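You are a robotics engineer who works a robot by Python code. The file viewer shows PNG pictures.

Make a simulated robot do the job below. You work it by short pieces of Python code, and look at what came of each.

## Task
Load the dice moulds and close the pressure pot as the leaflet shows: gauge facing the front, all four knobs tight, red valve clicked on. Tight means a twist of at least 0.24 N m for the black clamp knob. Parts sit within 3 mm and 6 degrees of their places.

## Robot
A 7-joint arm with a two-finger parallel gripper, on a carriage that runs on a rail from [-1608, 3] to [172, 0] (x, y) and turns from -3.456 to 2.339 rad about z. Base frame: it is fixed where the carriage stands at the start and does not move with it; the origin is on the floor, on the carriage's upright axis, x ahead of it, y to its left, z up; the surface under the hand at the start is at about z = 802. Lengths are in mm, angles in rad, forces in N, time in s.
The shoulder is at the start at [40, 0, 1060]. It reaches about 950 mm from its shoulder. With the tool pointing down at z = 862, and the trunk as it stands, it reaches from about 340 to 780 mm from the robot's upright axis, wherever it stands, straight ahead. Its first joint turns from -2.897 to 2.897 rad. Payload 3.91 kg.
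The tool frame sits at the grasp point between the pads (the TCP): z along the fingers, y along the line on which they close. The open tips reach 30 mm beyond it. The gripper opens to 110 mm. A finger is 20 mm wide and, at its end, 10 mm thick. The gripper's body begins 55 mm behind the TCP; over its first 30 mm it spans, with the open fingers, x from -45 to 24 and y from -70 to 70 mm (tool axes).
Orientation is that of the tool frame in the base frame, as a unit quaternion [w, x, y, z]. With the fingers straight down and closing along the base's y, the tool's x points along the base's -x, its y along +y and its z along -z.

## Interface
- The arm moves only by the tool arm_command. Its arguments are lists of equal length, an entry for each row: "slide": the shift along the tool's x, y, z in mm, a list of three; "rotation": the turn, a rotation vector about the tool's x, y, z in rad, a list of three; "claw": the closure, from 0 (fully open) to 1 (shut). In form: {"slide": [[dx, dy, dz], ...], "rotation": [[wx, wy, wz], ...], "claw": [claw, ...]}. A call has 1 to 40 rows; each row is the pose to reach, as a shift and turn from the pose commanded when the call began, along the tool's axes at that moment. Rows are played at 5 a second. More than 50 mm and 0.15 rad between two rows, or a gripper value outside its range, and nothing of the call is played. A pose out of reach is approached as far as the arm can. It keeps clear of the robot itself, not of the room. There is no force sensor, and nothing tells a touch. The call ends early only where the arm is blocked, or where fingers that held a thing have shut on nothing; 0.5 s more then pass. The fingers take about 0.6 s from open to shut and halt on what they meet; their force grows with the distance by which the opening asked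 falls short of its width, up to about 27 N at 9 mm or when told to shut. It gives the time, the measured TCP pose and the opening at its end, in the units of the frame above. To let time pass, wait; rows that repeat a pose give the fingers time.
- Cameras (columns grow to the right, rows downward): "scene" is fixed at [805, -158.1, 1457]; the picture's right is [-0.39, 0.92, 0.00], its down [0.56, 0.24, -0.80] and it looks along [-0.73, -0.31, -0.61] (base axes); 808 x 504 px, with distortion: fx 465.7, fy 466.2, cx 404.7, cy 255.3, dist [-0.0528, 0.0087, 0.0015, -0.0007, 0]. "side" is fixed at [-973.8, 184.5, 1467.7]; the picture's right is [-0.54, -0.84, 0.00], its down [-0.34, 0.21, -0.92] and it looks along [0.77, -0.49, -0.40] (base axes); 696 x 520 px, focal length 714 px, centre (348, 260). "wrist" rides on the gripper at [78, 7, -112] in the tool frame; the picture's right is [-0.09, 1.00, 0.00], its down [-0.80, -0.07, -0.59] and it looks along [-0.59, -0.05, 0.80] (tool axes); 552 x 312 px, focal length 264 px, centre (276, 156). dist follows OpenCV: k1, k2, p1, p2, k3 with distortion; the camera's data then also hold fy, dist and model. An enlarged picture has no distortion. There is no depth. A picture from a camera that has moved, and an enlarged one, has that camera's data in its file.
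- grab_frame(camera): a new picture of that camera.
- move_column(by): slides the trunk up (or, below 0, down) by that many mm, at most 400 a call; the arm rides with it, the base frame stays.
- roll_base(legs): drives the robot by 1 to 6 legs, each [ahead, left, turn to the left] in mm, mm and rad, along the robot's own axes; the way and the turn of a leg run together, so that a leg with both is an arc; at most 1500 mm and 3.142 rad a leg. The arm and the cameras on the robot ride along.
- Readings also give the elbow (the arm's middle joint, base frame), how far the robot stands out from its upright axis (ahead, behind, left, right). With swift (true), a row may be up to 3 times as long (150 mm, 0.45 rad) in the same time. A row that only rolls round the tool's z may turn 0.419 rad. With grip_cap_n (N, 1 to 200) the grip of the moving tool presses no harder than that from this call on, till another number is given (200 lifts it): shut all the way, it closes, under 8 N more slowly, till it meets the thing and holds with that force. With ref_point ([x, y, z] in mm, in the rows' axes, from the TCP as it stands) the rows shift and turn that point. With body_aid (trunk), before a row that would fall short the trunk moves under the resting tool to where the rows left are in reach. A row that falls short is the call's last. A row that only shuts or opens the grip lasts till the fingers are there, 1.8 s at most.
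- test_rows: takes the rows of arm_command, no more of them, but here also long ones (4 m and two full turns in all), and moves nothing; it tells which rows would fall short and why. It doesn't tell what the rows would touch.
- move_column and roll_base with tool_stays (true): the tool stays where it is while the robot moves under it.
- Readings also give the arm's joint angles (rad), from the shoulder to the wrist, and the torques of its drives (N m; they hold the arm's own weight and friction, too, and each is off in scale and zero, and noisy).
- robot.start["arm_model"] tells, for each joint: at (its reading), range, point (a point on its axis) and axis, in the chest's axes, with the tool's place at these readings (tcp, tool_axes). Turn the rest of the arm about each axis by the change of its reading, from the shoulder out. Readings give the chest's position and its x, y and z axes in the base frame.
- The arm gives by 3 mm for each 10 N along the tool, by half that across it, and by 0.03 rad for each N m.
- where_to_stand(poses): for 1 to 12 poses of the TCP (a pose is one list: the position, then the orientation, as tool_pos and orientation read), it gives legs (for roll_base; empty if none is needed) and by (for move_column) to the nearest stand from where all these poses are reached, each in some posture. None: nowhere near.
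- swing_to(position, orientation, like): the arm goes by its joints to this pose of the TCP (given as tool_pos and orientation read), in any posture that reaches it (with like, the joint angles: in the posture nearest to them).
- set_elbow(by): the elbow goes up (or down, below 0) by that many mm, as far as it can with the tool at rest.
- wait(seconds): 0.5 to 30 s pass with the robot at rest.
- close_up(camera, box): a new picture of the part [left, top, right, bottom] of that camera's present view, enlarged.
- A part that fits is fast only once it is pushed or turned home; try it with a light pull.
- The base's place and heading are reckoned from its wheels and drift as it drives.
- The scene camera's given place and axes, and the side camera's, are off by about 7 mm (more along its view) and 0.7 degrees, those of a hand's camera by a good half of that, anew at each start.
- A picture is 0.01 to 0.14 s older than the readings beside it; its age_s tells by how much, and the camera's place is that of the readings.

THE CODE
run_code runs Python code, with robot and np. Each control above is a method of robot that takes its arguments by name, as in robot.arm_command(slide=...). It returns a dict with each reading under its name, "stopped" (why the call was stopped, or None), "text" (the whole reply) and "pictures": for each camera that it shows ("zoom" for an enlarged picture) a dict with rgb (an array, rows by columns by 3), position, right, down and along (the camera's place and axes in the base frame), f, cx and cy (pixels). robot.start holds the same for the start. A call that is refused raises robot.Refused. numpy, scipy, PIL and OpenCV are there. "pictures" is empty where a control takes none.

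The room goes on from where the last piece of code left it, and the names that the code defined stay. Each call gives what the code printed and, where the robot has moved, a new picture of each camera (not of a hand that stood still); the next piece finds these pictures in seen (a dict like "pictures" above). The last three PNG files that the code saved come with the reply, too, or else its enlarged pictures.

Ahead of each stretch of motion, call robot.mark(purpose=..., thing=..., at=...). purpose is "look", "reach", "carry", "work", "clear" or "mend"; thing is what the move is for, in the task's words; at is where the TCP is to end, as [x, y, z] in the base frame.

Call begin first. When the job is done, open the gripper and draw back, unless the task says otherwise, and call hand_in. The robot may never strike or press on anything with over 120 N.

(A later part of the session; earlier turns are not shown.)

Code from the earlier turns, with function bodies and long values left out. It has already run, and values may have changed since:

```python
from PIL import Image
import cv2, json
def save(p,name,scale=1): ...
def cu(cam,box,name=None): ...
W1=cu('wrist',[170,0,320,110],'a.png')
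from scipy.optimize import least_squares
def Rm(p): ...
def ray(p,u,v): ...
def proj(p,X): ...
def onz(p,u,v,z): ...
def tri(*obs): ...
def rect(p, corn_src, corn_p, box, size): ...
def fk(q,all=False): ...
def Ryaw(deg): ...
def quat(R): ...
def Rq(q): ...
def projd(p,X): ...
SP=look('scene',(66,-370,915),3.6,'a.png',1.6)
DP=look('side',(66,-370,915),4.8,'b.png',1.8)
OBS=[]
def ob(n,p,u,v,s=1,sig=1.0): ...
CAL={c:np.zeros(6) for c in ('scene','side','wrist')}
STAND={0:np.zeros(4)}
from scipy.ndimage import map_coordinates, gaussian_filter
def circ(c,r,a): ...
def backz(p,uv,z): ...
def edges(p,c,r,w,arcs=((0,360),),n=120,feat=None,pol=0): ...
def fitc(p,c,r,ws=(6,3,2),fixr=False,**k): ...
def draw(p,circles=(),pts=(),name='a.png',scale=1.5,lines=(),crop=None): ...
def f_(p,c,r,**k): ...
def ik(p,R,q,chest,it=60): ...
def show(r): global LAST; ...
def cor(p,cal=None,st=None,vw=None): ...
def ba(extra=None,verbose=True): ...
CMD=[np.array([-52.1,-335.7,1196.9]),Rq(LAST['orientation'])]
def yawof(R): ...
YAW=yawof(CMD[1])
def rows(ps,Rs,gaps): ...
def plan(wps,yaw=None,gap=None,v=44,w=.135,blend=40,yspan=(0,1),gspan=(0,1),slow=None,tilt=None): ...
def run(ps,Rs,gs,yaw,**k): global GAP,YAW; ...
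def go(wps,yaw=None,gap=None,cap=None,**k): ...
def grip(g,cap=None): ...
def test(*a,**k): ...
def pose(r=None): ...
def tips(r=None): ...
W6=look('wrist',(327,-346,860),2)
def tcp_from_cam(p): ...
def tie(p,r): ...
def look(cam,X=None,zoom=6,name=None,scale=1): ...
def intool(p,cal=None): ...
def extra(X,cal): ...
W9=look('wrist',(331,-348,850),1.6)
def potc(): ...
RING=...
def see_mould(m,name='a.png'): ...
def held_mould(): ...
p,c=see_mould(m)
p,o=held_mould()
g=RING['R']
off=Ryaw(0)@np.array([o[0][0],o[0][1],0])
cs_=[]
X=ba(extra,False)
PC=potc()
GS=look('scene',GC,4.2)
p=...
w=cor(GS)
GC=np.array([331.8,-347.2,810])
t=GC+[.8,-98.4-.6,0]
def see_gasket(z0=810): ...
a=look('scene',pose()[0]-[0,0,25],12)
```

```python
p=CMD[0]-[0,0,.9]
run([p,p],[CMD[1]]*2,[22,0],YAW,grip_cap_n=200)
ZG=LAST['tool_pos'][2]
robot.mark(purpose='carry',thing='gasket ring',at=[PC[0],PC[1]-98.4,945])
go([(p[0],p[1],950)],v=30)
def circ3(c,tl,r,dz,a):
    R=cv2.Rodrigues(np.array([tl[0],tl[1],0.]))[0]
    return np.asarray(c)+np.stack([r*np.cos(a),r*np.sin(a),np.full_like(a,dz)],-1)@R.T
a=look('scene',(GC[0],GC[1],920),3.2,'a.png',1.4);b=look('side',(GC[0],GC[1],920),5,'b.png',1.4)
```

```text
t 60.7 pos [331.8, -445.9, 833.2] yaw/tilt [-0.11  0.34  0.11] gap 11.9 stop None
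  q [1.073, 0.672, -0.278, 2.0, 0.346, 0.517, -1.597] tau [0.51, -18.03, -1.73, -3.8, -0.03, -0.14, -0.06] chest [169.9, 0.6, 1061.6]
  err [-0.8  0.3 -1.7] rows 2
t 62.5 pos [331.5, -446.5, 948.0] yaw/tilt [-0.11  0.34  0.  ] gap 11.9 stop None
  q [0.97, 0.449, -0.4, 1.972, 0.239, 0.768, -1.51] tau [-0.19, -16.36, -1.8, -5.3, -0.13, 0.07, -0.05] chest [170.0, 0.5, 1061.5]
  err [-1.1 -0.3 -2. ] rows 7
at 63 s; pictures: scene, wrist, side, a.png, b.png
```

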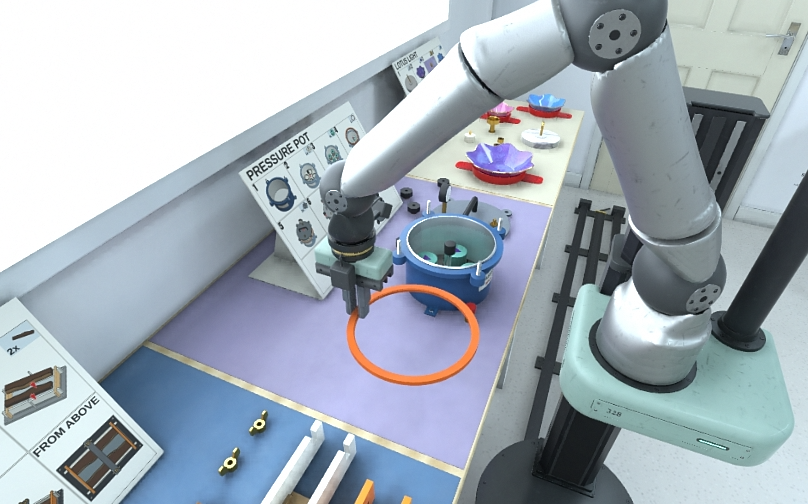

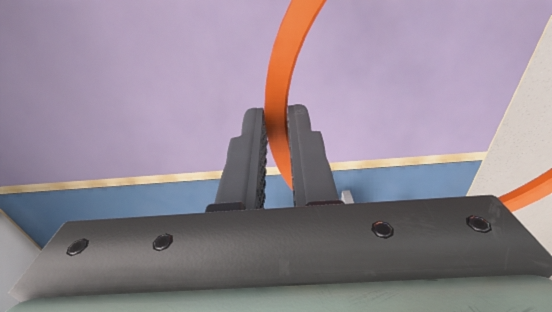

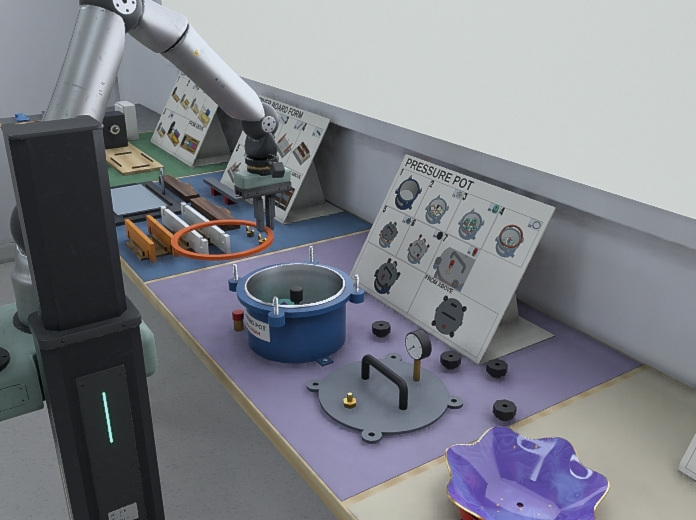

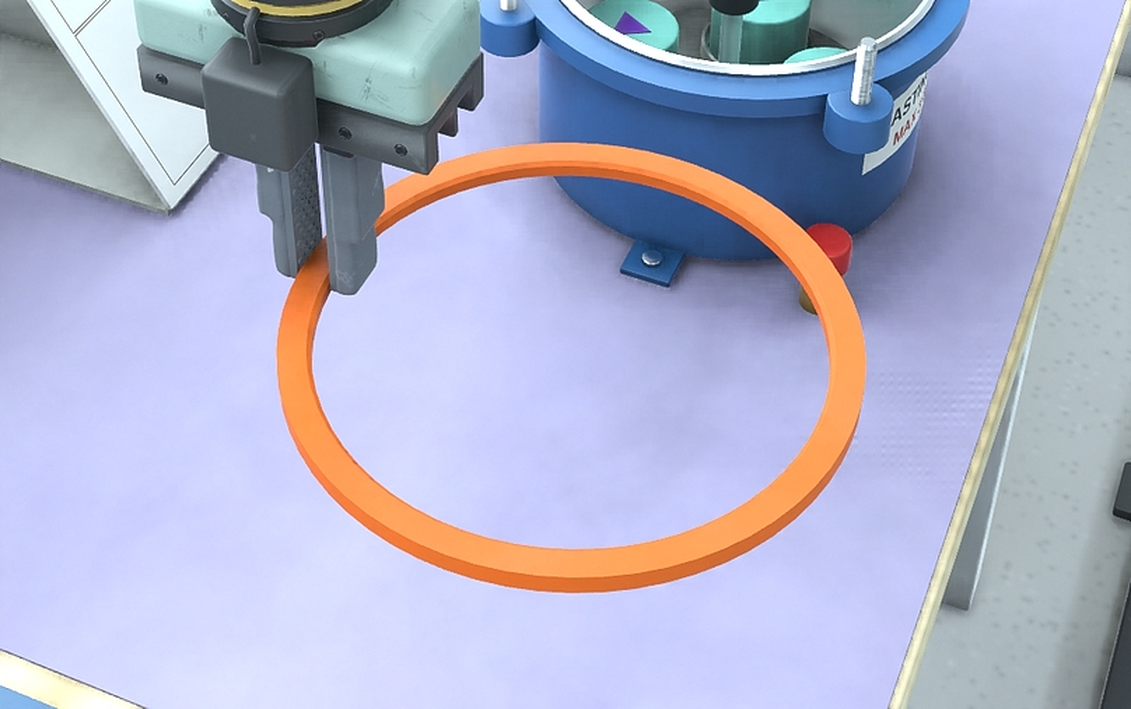

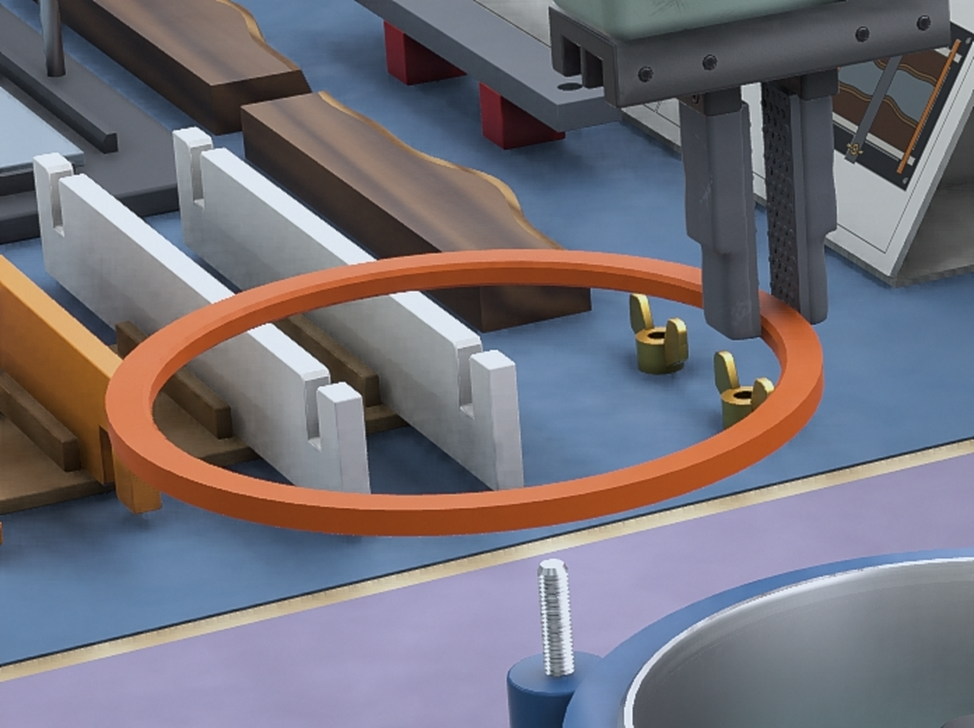

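```python
def xf(x,P): return x[:3]+P@cv2.Rodrigues(np.asarray(x[3:6],float))[0].T
def fitmodel(x,curves,ws=(10,5,2.5,1.5),prior=(1e3,1e3,1e3,1,1,1)):
    """curves: (corrected picture, pts, tangent pts, outward pts, feat, pol) in the model's frame"""
    x=np.array(x,float);x0=x.copy();cache={}
    for w in ws:
        M=[]
        for p,P,PT_,PO,feat,pol in curves:
            key=(id(p),id(feat))
            if key not in cache:
                im=p['rgb'].astype(float);im=feat(im)[...,None] if feat else im
                cache[key]=gaussian_filter(im,(.7,.7,0))
            im=cache[key];U=proj(p,xf(x,P));T=proj(p,xf(x,PT_))-U;N=np.c_[T[:,1],-T[:,0]];N/=np.linalg.norm(N,axis=1)[:,None]
            N*=np.sign(np.sum(N*(proj(p,xf(x,PO))-U),1))[:,None]
            t=np.arange(-w,w+.01,.25);G=U[:,None]+N[:,None]*t[None,:,None]
            V=np.stack([map_coordinates(im[...,k],[G[...,1]-.5,G[...,0]-.5],order=1,mode='nearest') for k in range(im.shape[2])],-1)
            D=gaussian_filter(V,(0,2,0),order=(0,1,0),mode='nearest');g=np.linalg.norm(D,axis=2) if pol==0 else pol*D.sum(2)
            i=g.argmax(1);H,W=im.shape[:2];E=G[np.arange(len(P)),i]
            ok=(i>0)&(i<len(t)-1)&(g.max(1)>.6)&(E[:,0]>2)&(E[:,0]<W-2)&(E[:,1]>2)&(E[:,1]<H-2)
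            M.append((p,P[ok],E[ok],N[ok]))
        def res(x): return np.concatenate([np.sum((proj(p,xf(x,P))-E)*N,1) for p,P,E,N in M if len(P)]+[(x-x0)/np.array(prior)])
        s=least_squares(res,x,loss='cauchy',f_scale=max(.4,w/5),x_scale=[1,1,1,.01,.01,.01]);x=s.x
    return x,[(len(P),round(float(np.median(abs(np.sum((proj(p,xf(x,P))-E)*N,1)))),2)) for p,P,E,N in M if len(P)]
def arc(p,c,r,a0,a1,feat=None,pol=0,step=3):
    a=np.radians(np.arange(a0,a1,step));return (p,circ(c,r,a),circ(c,r,a+.001),circ(c,r+.1,a),feat,pol)
def drawm(x,curves,p,name,scale=1.4,**k):
    im=draw(p,name=None,scale=scale,**k)
    for c in curves:
        if c[0] is p:
            for u in proj(p,xf(x,c[1])): cv2.circle(im,tuple(np.round((u*scale-.5)*16).astype(int).tolist()),14,(0,255,0),-1,cv2.LINE_AA,4)
    if name: Image.fromarray(im).save(name)
    return im
ORG=lambda im:im[...,0]-im[...,2]
def fit_gasket(pics,c):
    cv=[];ws=[cor(p) for p in pics]
    for w in ws:
        az=np.degrees(np.arctan2(*(w['position']-c)[1::-1]))
        cv+=[arc(w,(0,0,0),104.9,az-75,az+75,ORG,-1),arc(w,(0,0,8),104.9,az+90,az+270,ORG,-1)]
    x,q=fitmodel(np.r_[c,0,0,0],cv,prior=(1e3,1e3,1e3,1,1,1e-4));print('gasket',x[:3],np.degrees(x[3:]),q,'rel',x[:3]-LAST['tool_pos'])
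    for w,n in zip(ws,'ab'): drawm(x,cv,w,n+'.png')
    return x
xg=fit_gasket([a,b],np.array([331.5,-348,915]))
# the pot from the same two cameras
cv=[]
for w in (cor(SP),cor(DP)):
    az=np.degrees(np.arctan2(*(w['position']-PC)[1::-1]));cv+=[arc(w,(0,0,0),105.5,az+100,az+260),arc(w,(0,0,0),105.5,az-20,az+20)]
print(fitmodel(np.r_[PC[:2],912,0,0,0],cv,ws=(3,2,1.5),prior=(1e3,1e3,1e3,1,1,1e-4)),PC)
```

```text
gasket [ 331.71 -347.01  915.97] [-0.18 -0.04  0.  ] [(50, 0.25), (55, 0.25), (48, 0.13), (56, 0.24)] rel [  0.21  99.49 -32.03]
(array([  66.53, -370.99,  911.7 ,   -0.01,    0.  ,    0.  ]), [(54, 0.03), (14, 0.51), (53, 0.25), (14, 0.52)]) [  66.35 -371.83  942.71]
at 63 s; pictures: a.png, b.png
```

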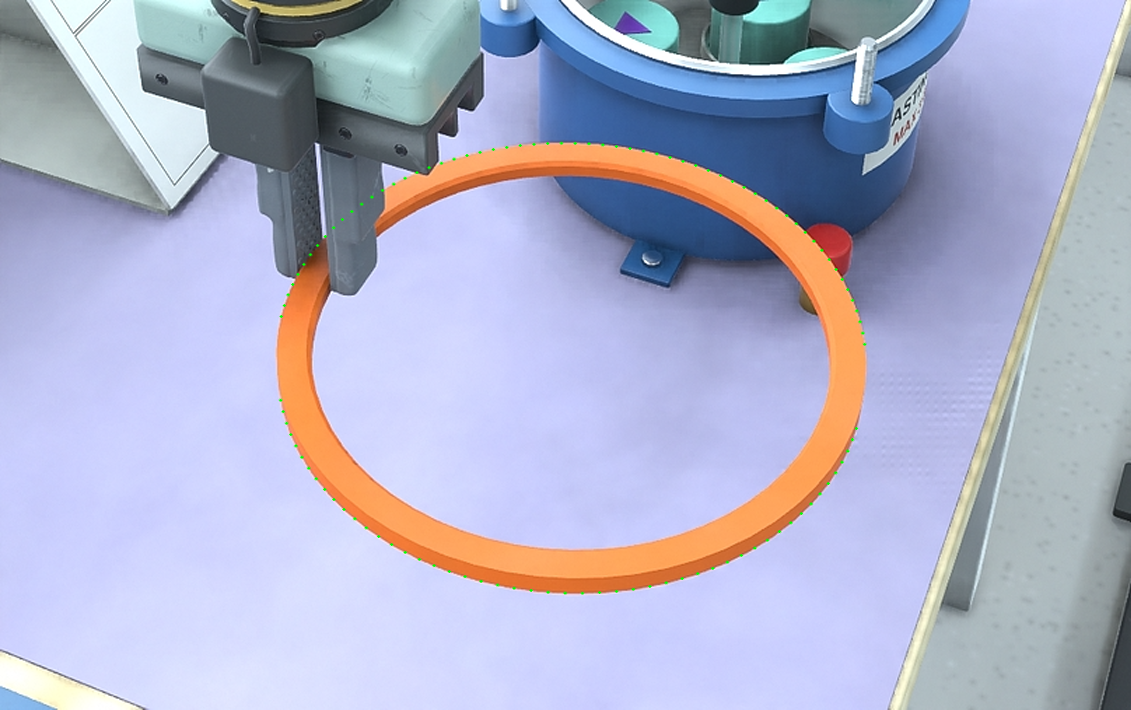

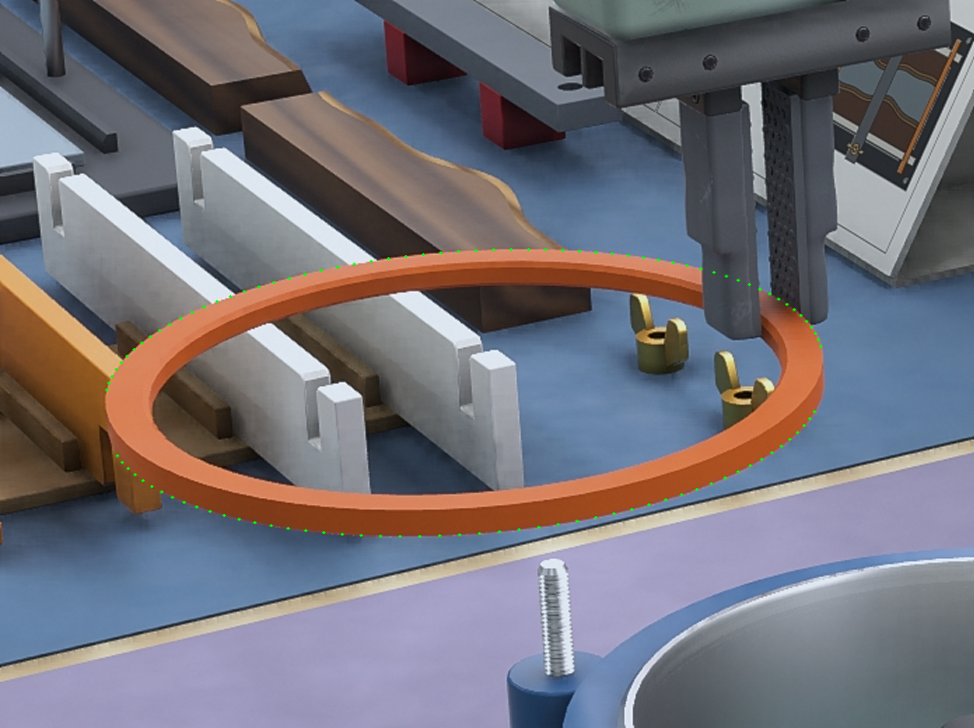

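```python
t=np.array([PC[0]-.2+1.0,PC[1]-99.0-.3])
go([(CMD[0][0],CMD[0][1],1005),(t[0],t[1],1008),(t[0],t[1],956)],v=36,blend=26)
a=look('scene',(PC[0],PC[1],920),3.8);b=look('side',(PC[0],PC[1],920),4.8)
xg=fit_gasket([a,b],pose()[0]+[.2,99.3,-32])
```

```text
t 65.4 pos [65.2, -471.6, 954.8] yaw/tilt [-0.11  0.34 -0.11] gap 11.9 stop None
  q [1.492, 0.513, -0.473, 1.862, 0.298, 0.836, -2.115] tau [0.23, -17.71, -2.34, -5.4, -0.07, -0.04, -0.11] chest [169.9, 0.4, 1061.5]
  err [-1.95 -0.47 -1.2 ] rows 13
gasket [  65.52 -372.24  923.16] [-0.25 -0.05  0.  ] [(49, 0.47), (56, 0.25), (48, 0.25), (56, 0.24)] rel [  0.32  99.36 -31.64]
at 65 s; pictures: scene, wrist, side, a.png, b.png
```

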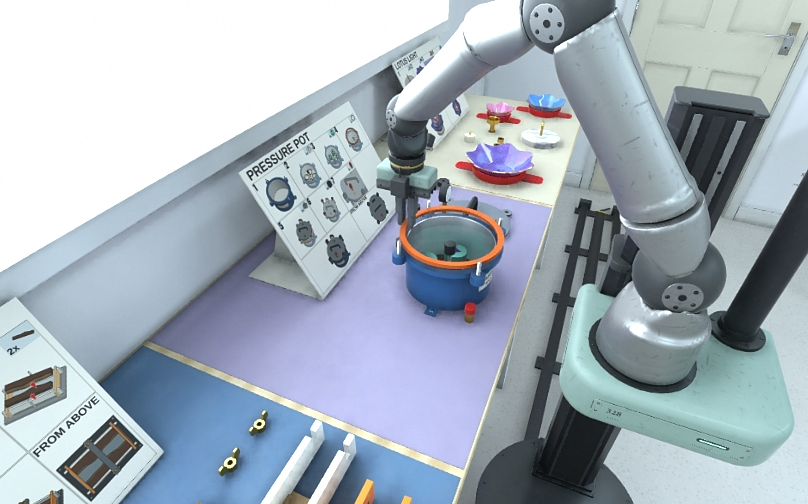

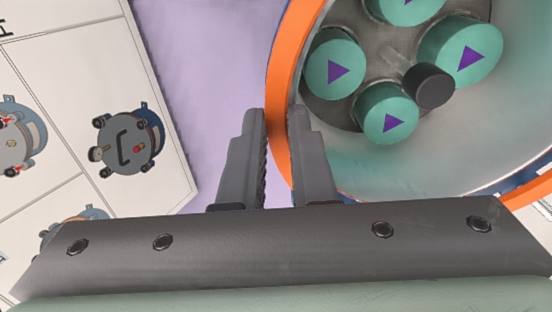

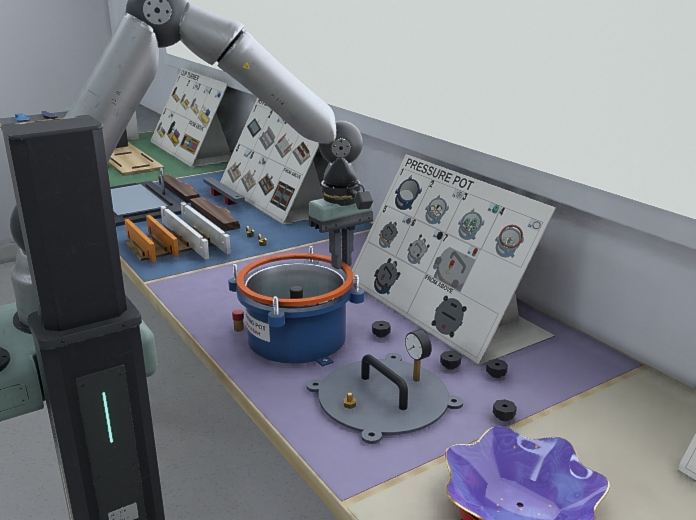

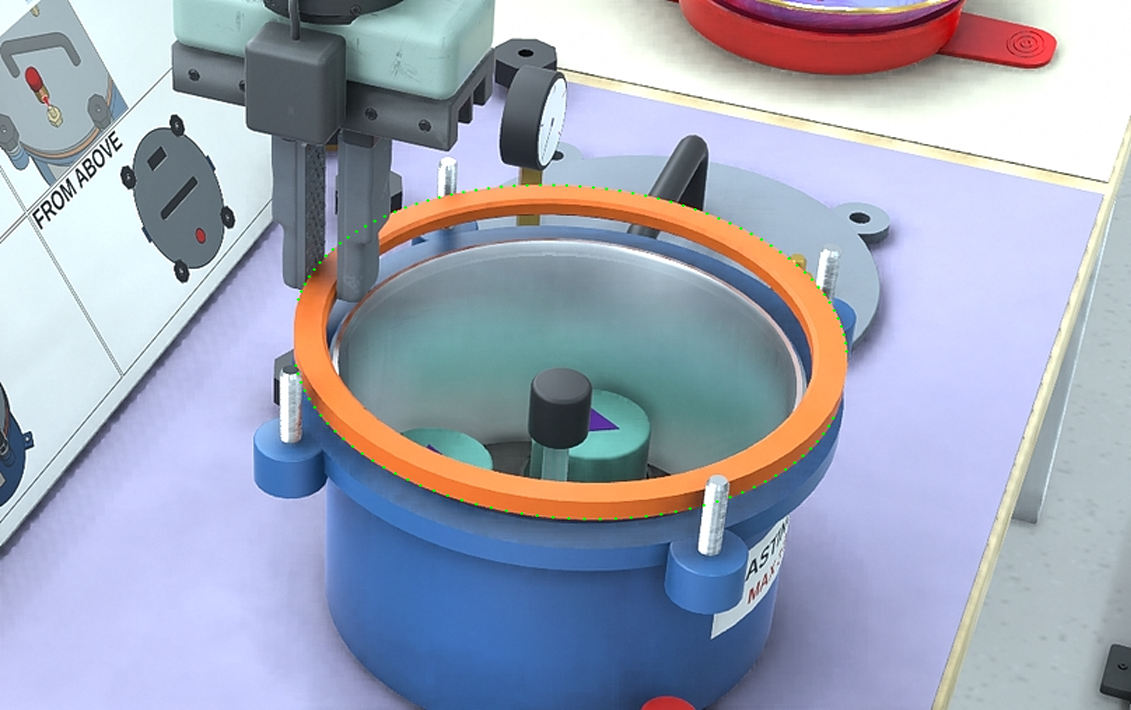

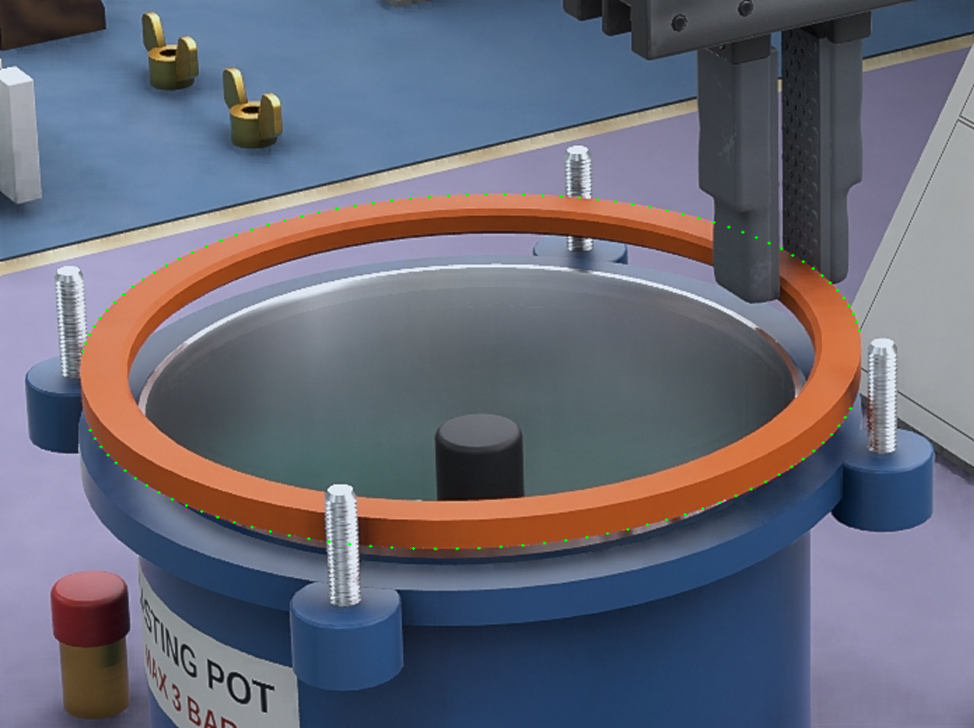

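```python
p=look('wrist',(PC[0],PC[1],850),2);w=cor(p);cs_=[]
for k in 'BLFR': f_(w,np.r_[RING[k][:2],850],24,ws=(5,3,1.5))
f_(w,(PC[0],PC[1]-1,903.8),12,ws=(6,3,1.5),pol=1,arcs=((-30,130),))
draw(w,cs_,[],'c.png',2)
go([(CMD[0][0]+.6,CMD[0][1]+.5,946.2)],v=8)
a=look('scene',(PC[0],PC[1],920),3.8);b=look('side',(PC[0],PC[1],920),4.8)
xg=fit_gasket([a,b],pose()[0]+[.2,99.3,-32])
```

```text
(array([  66.08, -424.87,  850.  ]), 23.95238935377809, 0.09537702575305929, 120)
(array([  14.08, -374.14,  850.  ]), 24.072503859067464, 0.08004419799650009, 47)
(array([  64.67, -324.02,  850.  ]), 24.114182884825077, 0.10601821995897076, 98)
(array([ 116.15, -373.78,  850.  ]), 24.10210862974102, 0.11421409054946707, 120)
(array([  65.  , -374.11,  903.8 ]), 11.567885920436217, 0.0137974427128702, 54)
t 66.5 pos [66.7, -470.1, 944.4] yaw/tilt [-0.11  0.34 -0.11] gap 11.9 stop None
  q [1.496, 0.527, -0.464, 1.873, 0.307, 0.812, -2.119] tau [0.11, -16.82, -2.29, -5.51, -0.11, 0.15, -0.07] chest [169.9, 0.6, 1061.5]
  err [-1.05  0.53 -1.8 ] rows 4
gasket [  67.26 -371.34  912.85] [-0.29 -0.02  0.  ] [(48, 0.38), (55, 0.23), (49, 0.29), (56, 0.06)] rel [  0.56  98.76 -31.55]
at 66 s; pictures: scene, wrist, side, c.png, a.png, b.png
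```

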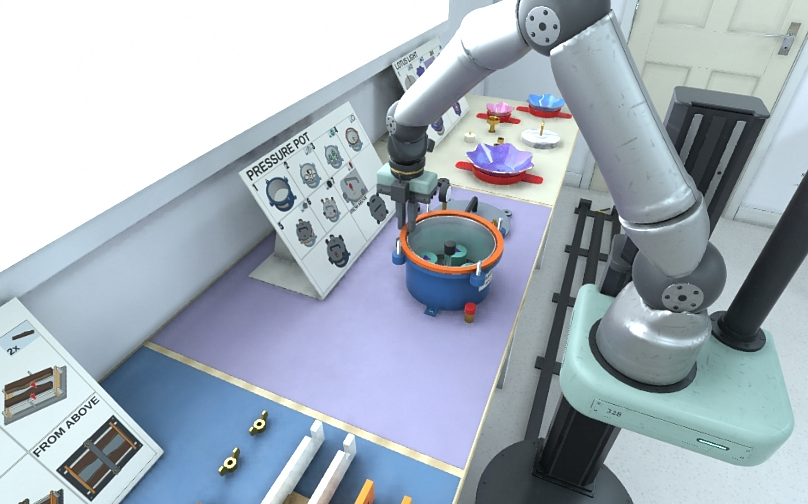

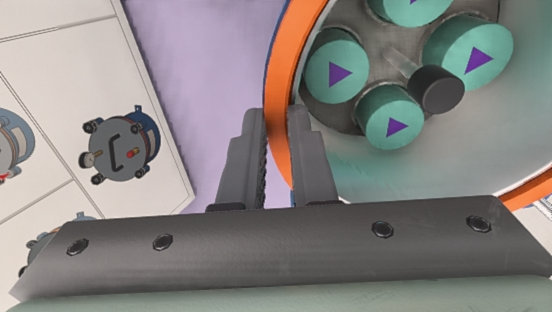

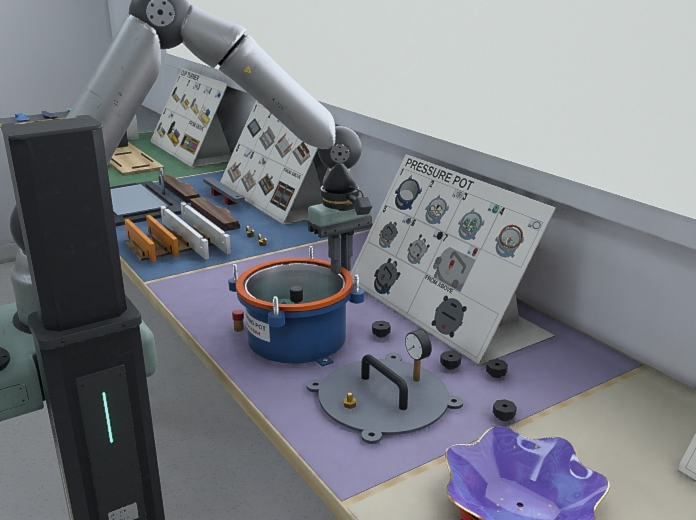

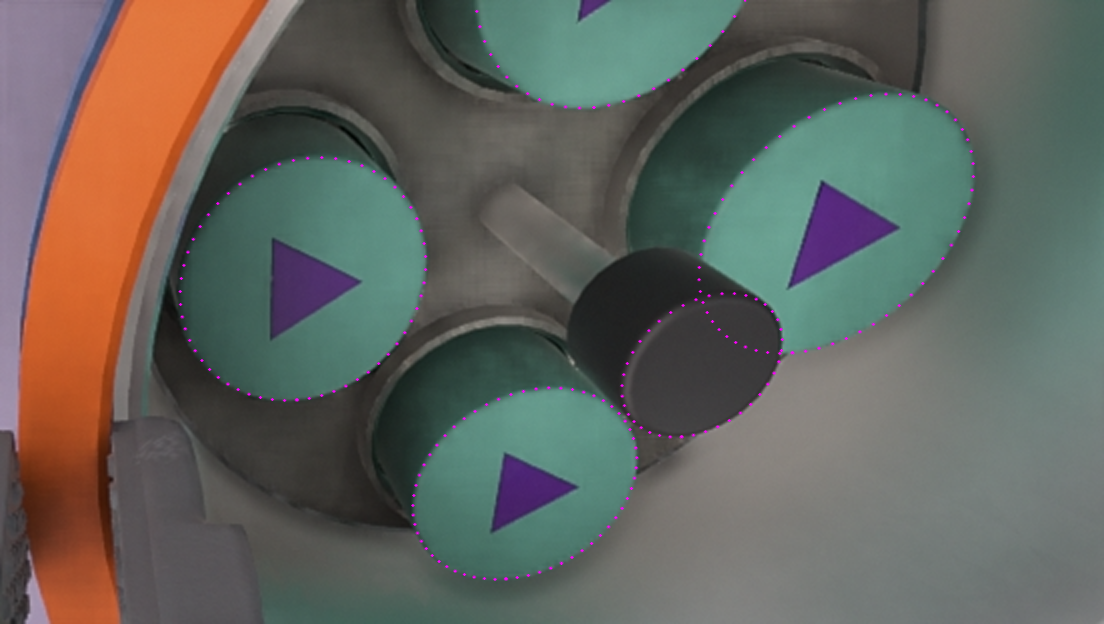

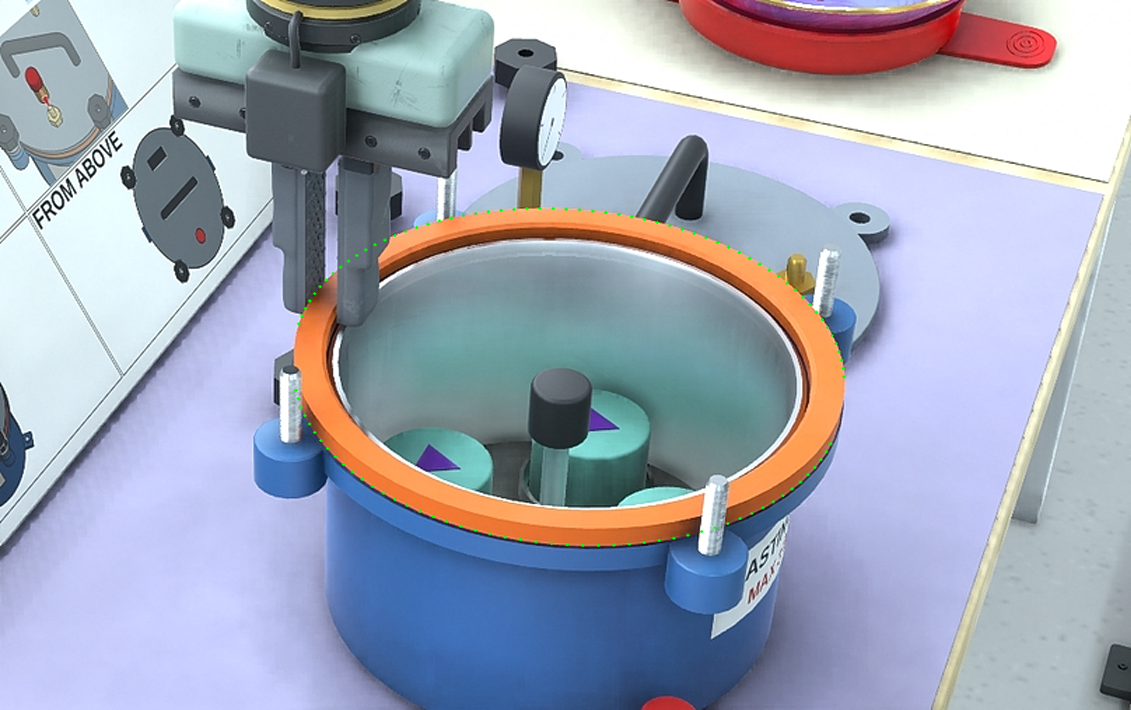

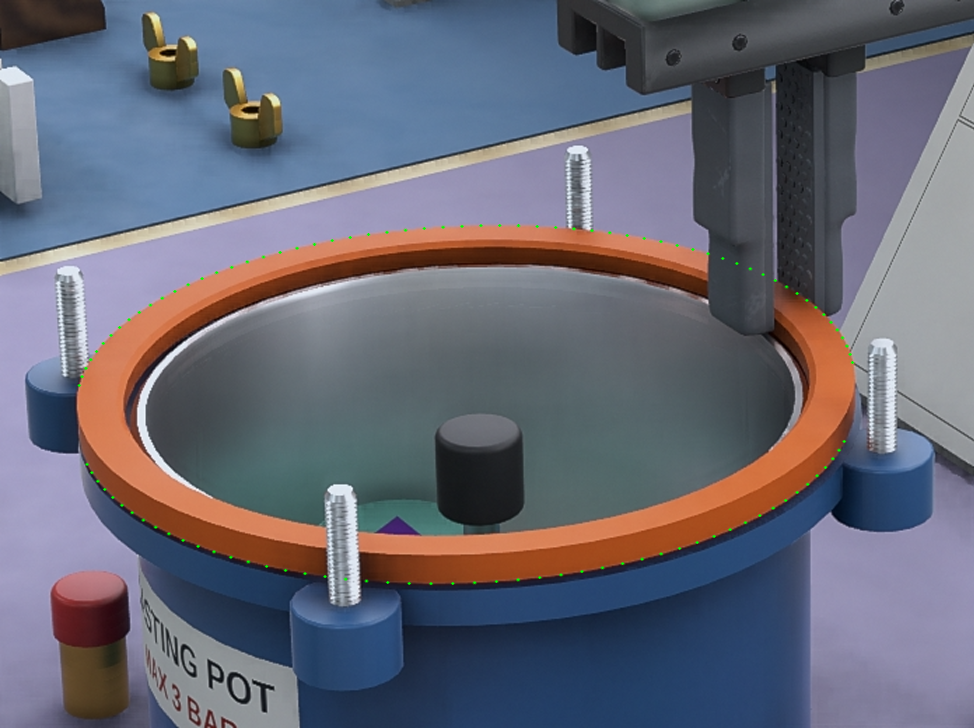

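```python
robot.mark(purpose='clear',thing='gasket ring',at=[CMD[0][0],CMD[0][1]+30,1010])
grip(24)
go([(CMD[0][0],CMD[0][1],985),(CMD[0][0]-25,CMD[0][1]+20,1015)],gap=36,gspan=(.3,1))
a=look('scene',(PC[0],PC[1],920),3.8);b=look('side',(PC[0],PC[1],920),4.8)
xg=fit_gasket([a,b],np.r_[PC[:2],912])
```

```text
t 67.0 pos [66.8, -470.0, 944.4] yaw/tilt [-0.11  0.34 -0.11] gap 23.7 stop None
  q [1.496, 0.527, -0.464, 1.874, 0.307, 0.812, -2.121] tau [0.08, -16.39, -2.38, -5.69, -0.11, 0.01, -0.07] chest [169.9, 0.6, 1061.5]
  err [-0.95  0.63 -1.8 ] rows 1
t 68.5 pos [41.3, -448.8, 1015.3] yaw/tilt [-0.11  0.23  0.  ] gap 34.2 stop None
  q [1.508, 0.4, -0.515, 1.852, 0.232, 0.949, -2.126] tau [-0.07, -14.65, -1.95, -6.56, -0.1, -0.08, -0.06] chest [169.9, 0.6, 1061.5]
  err [-1.45  1.83  0.3 ] rows 5
gasket [  67.28 -371.44  911.41] [-0.08 -0.03  0.  ] [(48, 0.23), (60, 0.04), (49, 0.25), (60, 0.23)] rel [  25.98   77.36 -103.89]
at 69 s; pictures: scene, wrist, side, a.png, b.png
```

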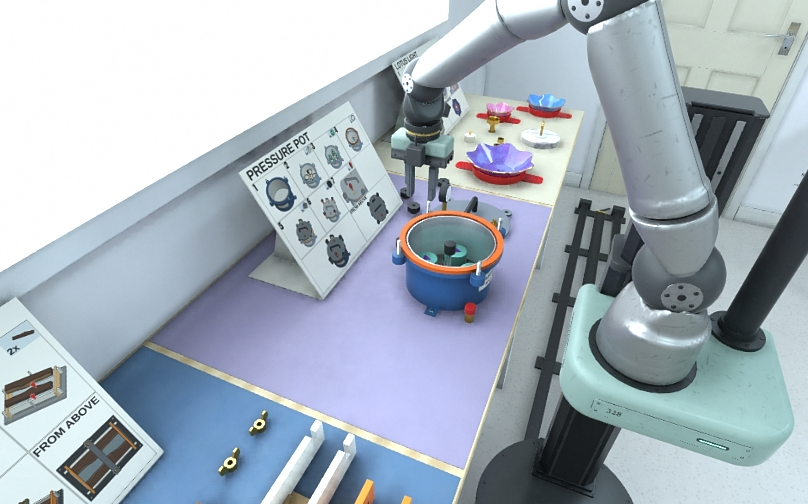

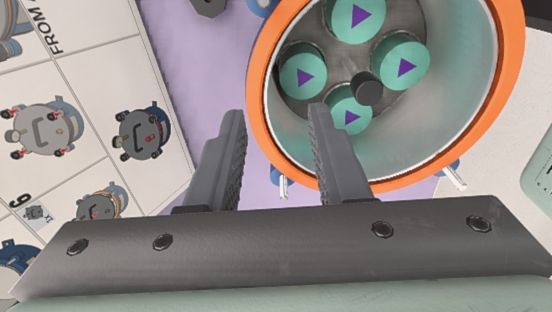

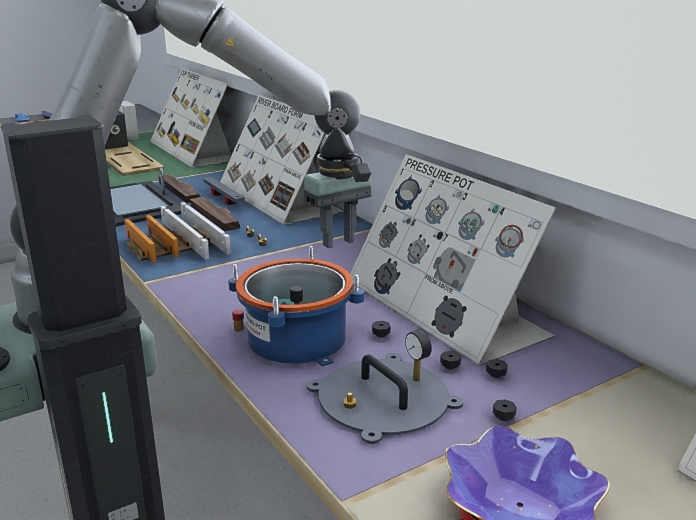

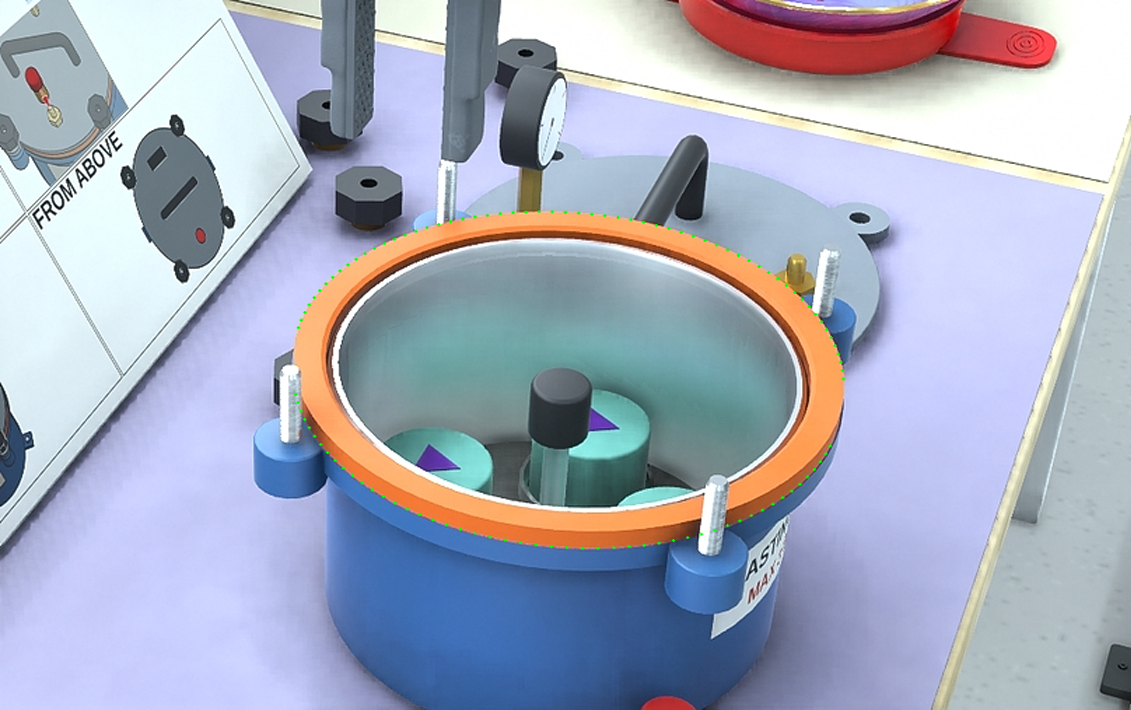

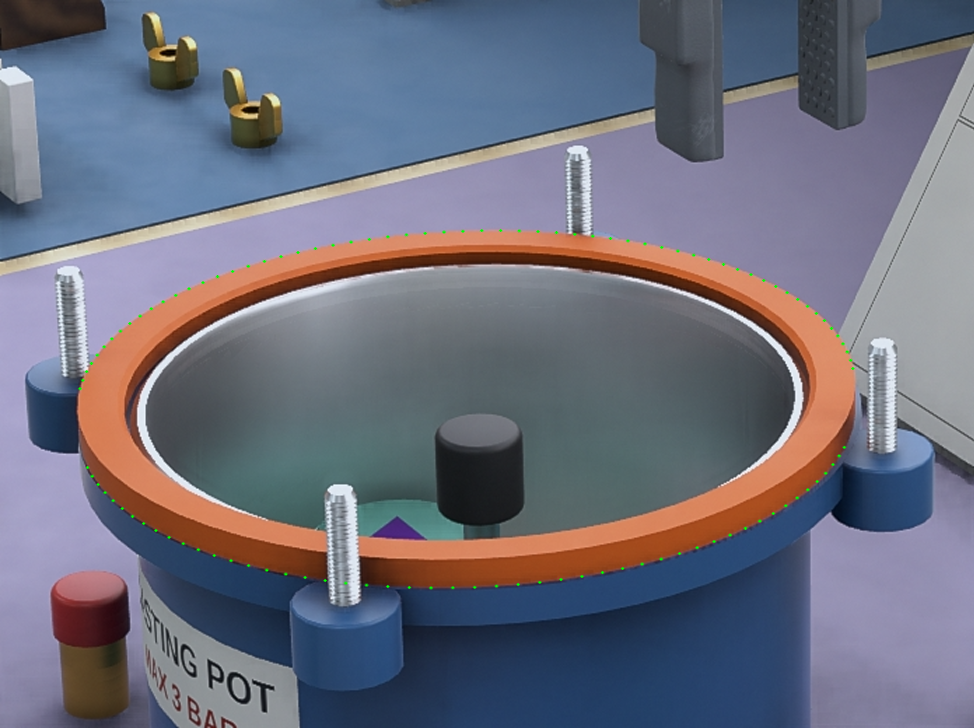

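```python
p=look('wrist',(PC[0],PC[1],890),1.5);w=cor(p);cs_=[]
for k in 'BLFR': f_(w,np.r_[RING[k][:2],850],24,ws=(4,2,1.5))
f_(w,(PC[0],PC[1]-1,903.8),12,ws=(4,2,1.5),pol=1,arcs=((-30,130),),fixr=True);g=f_(w,xg[:3]+[0,0,8],104.9,feat=ORG,pol=-1,ws=(4,2,1.5))
draw(w,cs_,[X['s+-'],X['s++']],'c.png',2.5);W12=p
ob('gk',p,*proj(w,g[0]),sig=.3)
for q in (a,b): ob('gk',q,*proj(cor(q),xg[:3]+[0,0,8]),sig=.4)
LC=np.mean([X[k] for k in ('h--','h++','h+-','h-+')],0);print(LC)
robot.mark(purpose='reach',thing='lid',at=[LC[0],LC[1],862])
before=LAST
r=robot.roll_base(legs=[[-150,0,0]]);show(r);print(r['chest axes'],r['robot x, y, heading'])
```

```text
(array([  66.67, -423.42,  850.  ]), 24.29585600125828, 0.15524536995014238, 120)
(array([  14.31, -372.1 ,  850.  ]), 24.226466481940093, 0.008398828616545728, 79)
(array([  65.2 , -321.58,  850.  ]), 24.220902065383797, 0.146730681412512, 120)
(array([ 117.27, -371.72,  850.  ]), 24.235646155655232, 0.17074640677532038, 84)
(array([  65.56, -371.86,  903.8 ]), 12.0, 0.02702406913465971, 54)
(array([  67.09, -370.32,  919.41]), 105.54099227772285, 0.014712075482101739, 78)
[-176.04 -398.23  808.28]
t 70.0 pos [-106.9, -450.4, 1013.9] yaw/tilt [ 0.    0.34 -0.  ] gap 34.2 stop None
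  q [1.508, 0.4, -0.515, 1.85, 0.232, 0.949, -2.126] tau [0.07, -15.34, -2.12, -6.0, -0.09, -0.16, -0.07] chest [20.7, -0.4, 1059.4]
[[1.0, -0.0013, 0.0001], [0.0013, 1.0, 0.0], [-0.0001, 0.0, 1.0]] [19.5, 0.7, -0.005]
at 70 s; pictures: scene, wrist, side, c.png
```

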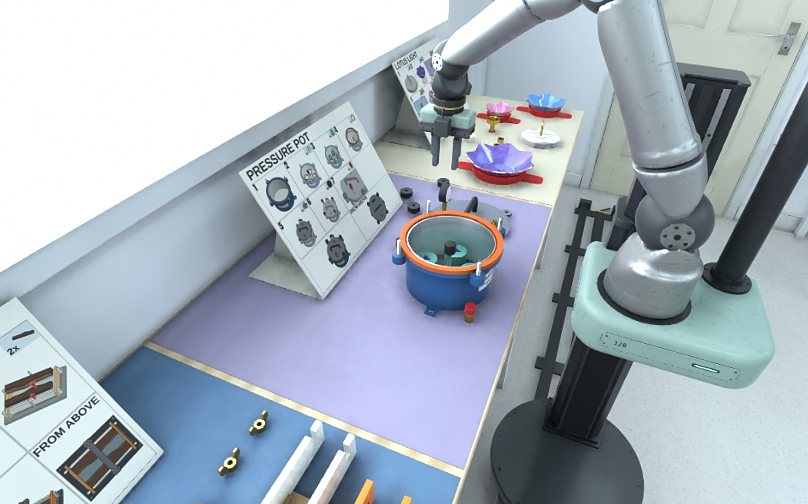

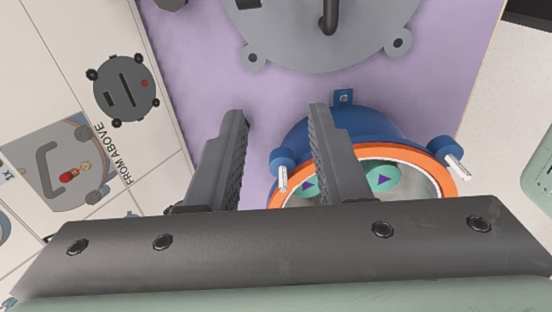

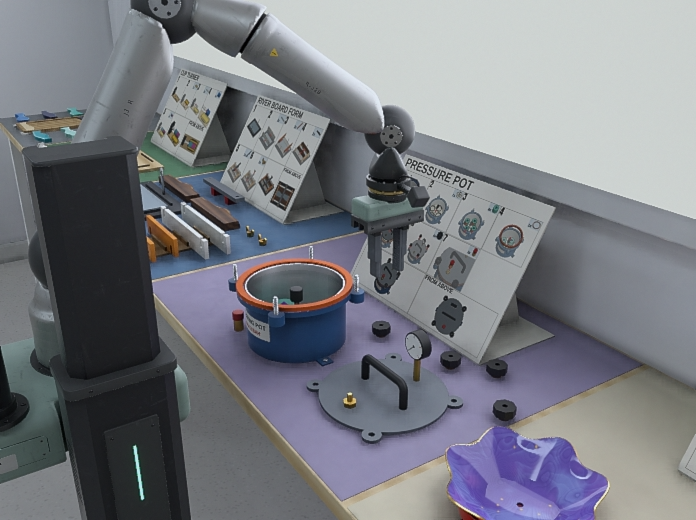

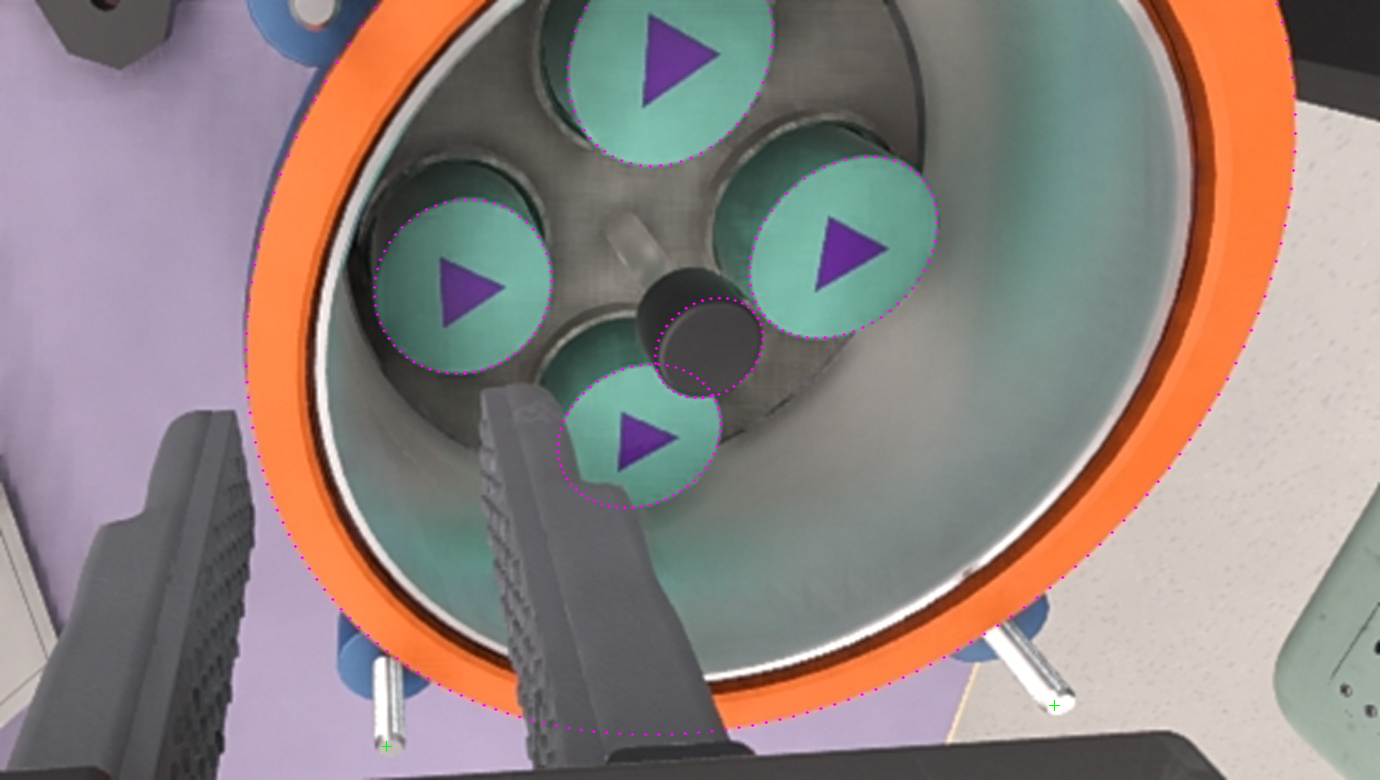

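```python
CMD[0]=np.array([-105.6,-452.0,1013.3]);CMD[1]=Ryaw(0.08);YAW=0.08
CUR=2;STAND[2]=np.zeros(4)
OBS[:]=[o for o in OBS if not(o[0][0]=='h')]
tiles=[]
def tile(p,c,r,half=40,circles=None,pts=(),size=300):
    u=proj(p,c);s=size/(2*half)
    M=np.array([[s,0,size/2-s*u[0]+(s-1)/2],[0,s,size/2-s*u[1]+(s-1)/2]]);im=cv2.warpAffine(np.ascontiguousarray(p['rgb']).astype(np.uint8),M,(size,size),flags=cv2.INTER_CUBIC)
    q=dict(p);q.update(rgb=im,f=p['f']*s,cx=(p['cx']-u[0])*s+size/2,cy=(p['cy']-u[1])*s+size/2)
    return draw(q,[(c,r)] if circles is None else circles,pts,None,1)
def sheet(tiles,name,n=4):
    tiles=list(tiles)
    while len(tiles)%n: tiles.append(np.zeros_like(tiles[0]))
    Image.fromarray(np.vstack([np.hstack(tiles[i:i+n]) for i in range(0,len(tiles),n)])).save(name)
def meas(n,cam,r,pol,zoom=6,ws=(5,3,1.5),c=None,add=True,p=None,**k):
    c=X[n] if c is None else c
    p=look(cam,c,zoom) if p is None else p;w=cor(p);o=fitc(w,c,r,pol=pol,ws=ws,n=48,**k)
    mm=w['f']/np.linalg.norm(w['position']-c);tiles.append(tile(w,o[0],o[1],half=mm*r*3))
    print(n,cam,o[0]-c,round(o[1],2),round(o[2],2),o[3])
    if add: ob(n,p,*proj(w,o[0]),sig=max(.3,mm*.08))
    return p,o
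for n in ('h--','h-+','h++','h+-'): meas(n,'side',5.5,1)
meas('h-+','scene',5.5,1)
for n in ('h++','h+-'): meas(n,'wrist',5.5,1,4,ws=(8,4,2))
for n in ('h++','h+-'): meas(n,'wrist',5.5,1,p=W1,ws=(3,2))
sheet(tiles,'a.png')
LD1=look('side',LC+[0,0,35],4.4,'b.png',1.6);LS1=look('scene',LC+[0,0,45],8,'c.png',1.4)
```

```text
h-- side [-1.1   0.64  0.  ] 5.1 0.02 48
h-+ side [ 0.22 -0.46  0.  ] 5.13 0.01 48
h++ side [ 0.74 -0.36  0.  ] 5.13 0.0 48
h+- side [-0.98  0.75  0.  ] 5.09 0.01 48
h-+ scene [-1.1   0.24  0.  ] 5.11 0.01 48
h++ wrist [ 0.3  -0.01  0.  ] 5.2 0.0 48
h+- wrist [ 0.02 -0.5   0.  ] 5.15 0.01 48
h++ wrist [0.3  0.41 0.  ] 5.01 0.02 48
h+- wrist [-0.23  0.33  0.  ] 4.99 0.01 48
at 70 s; pictures: a.png, b.png, c.png
```

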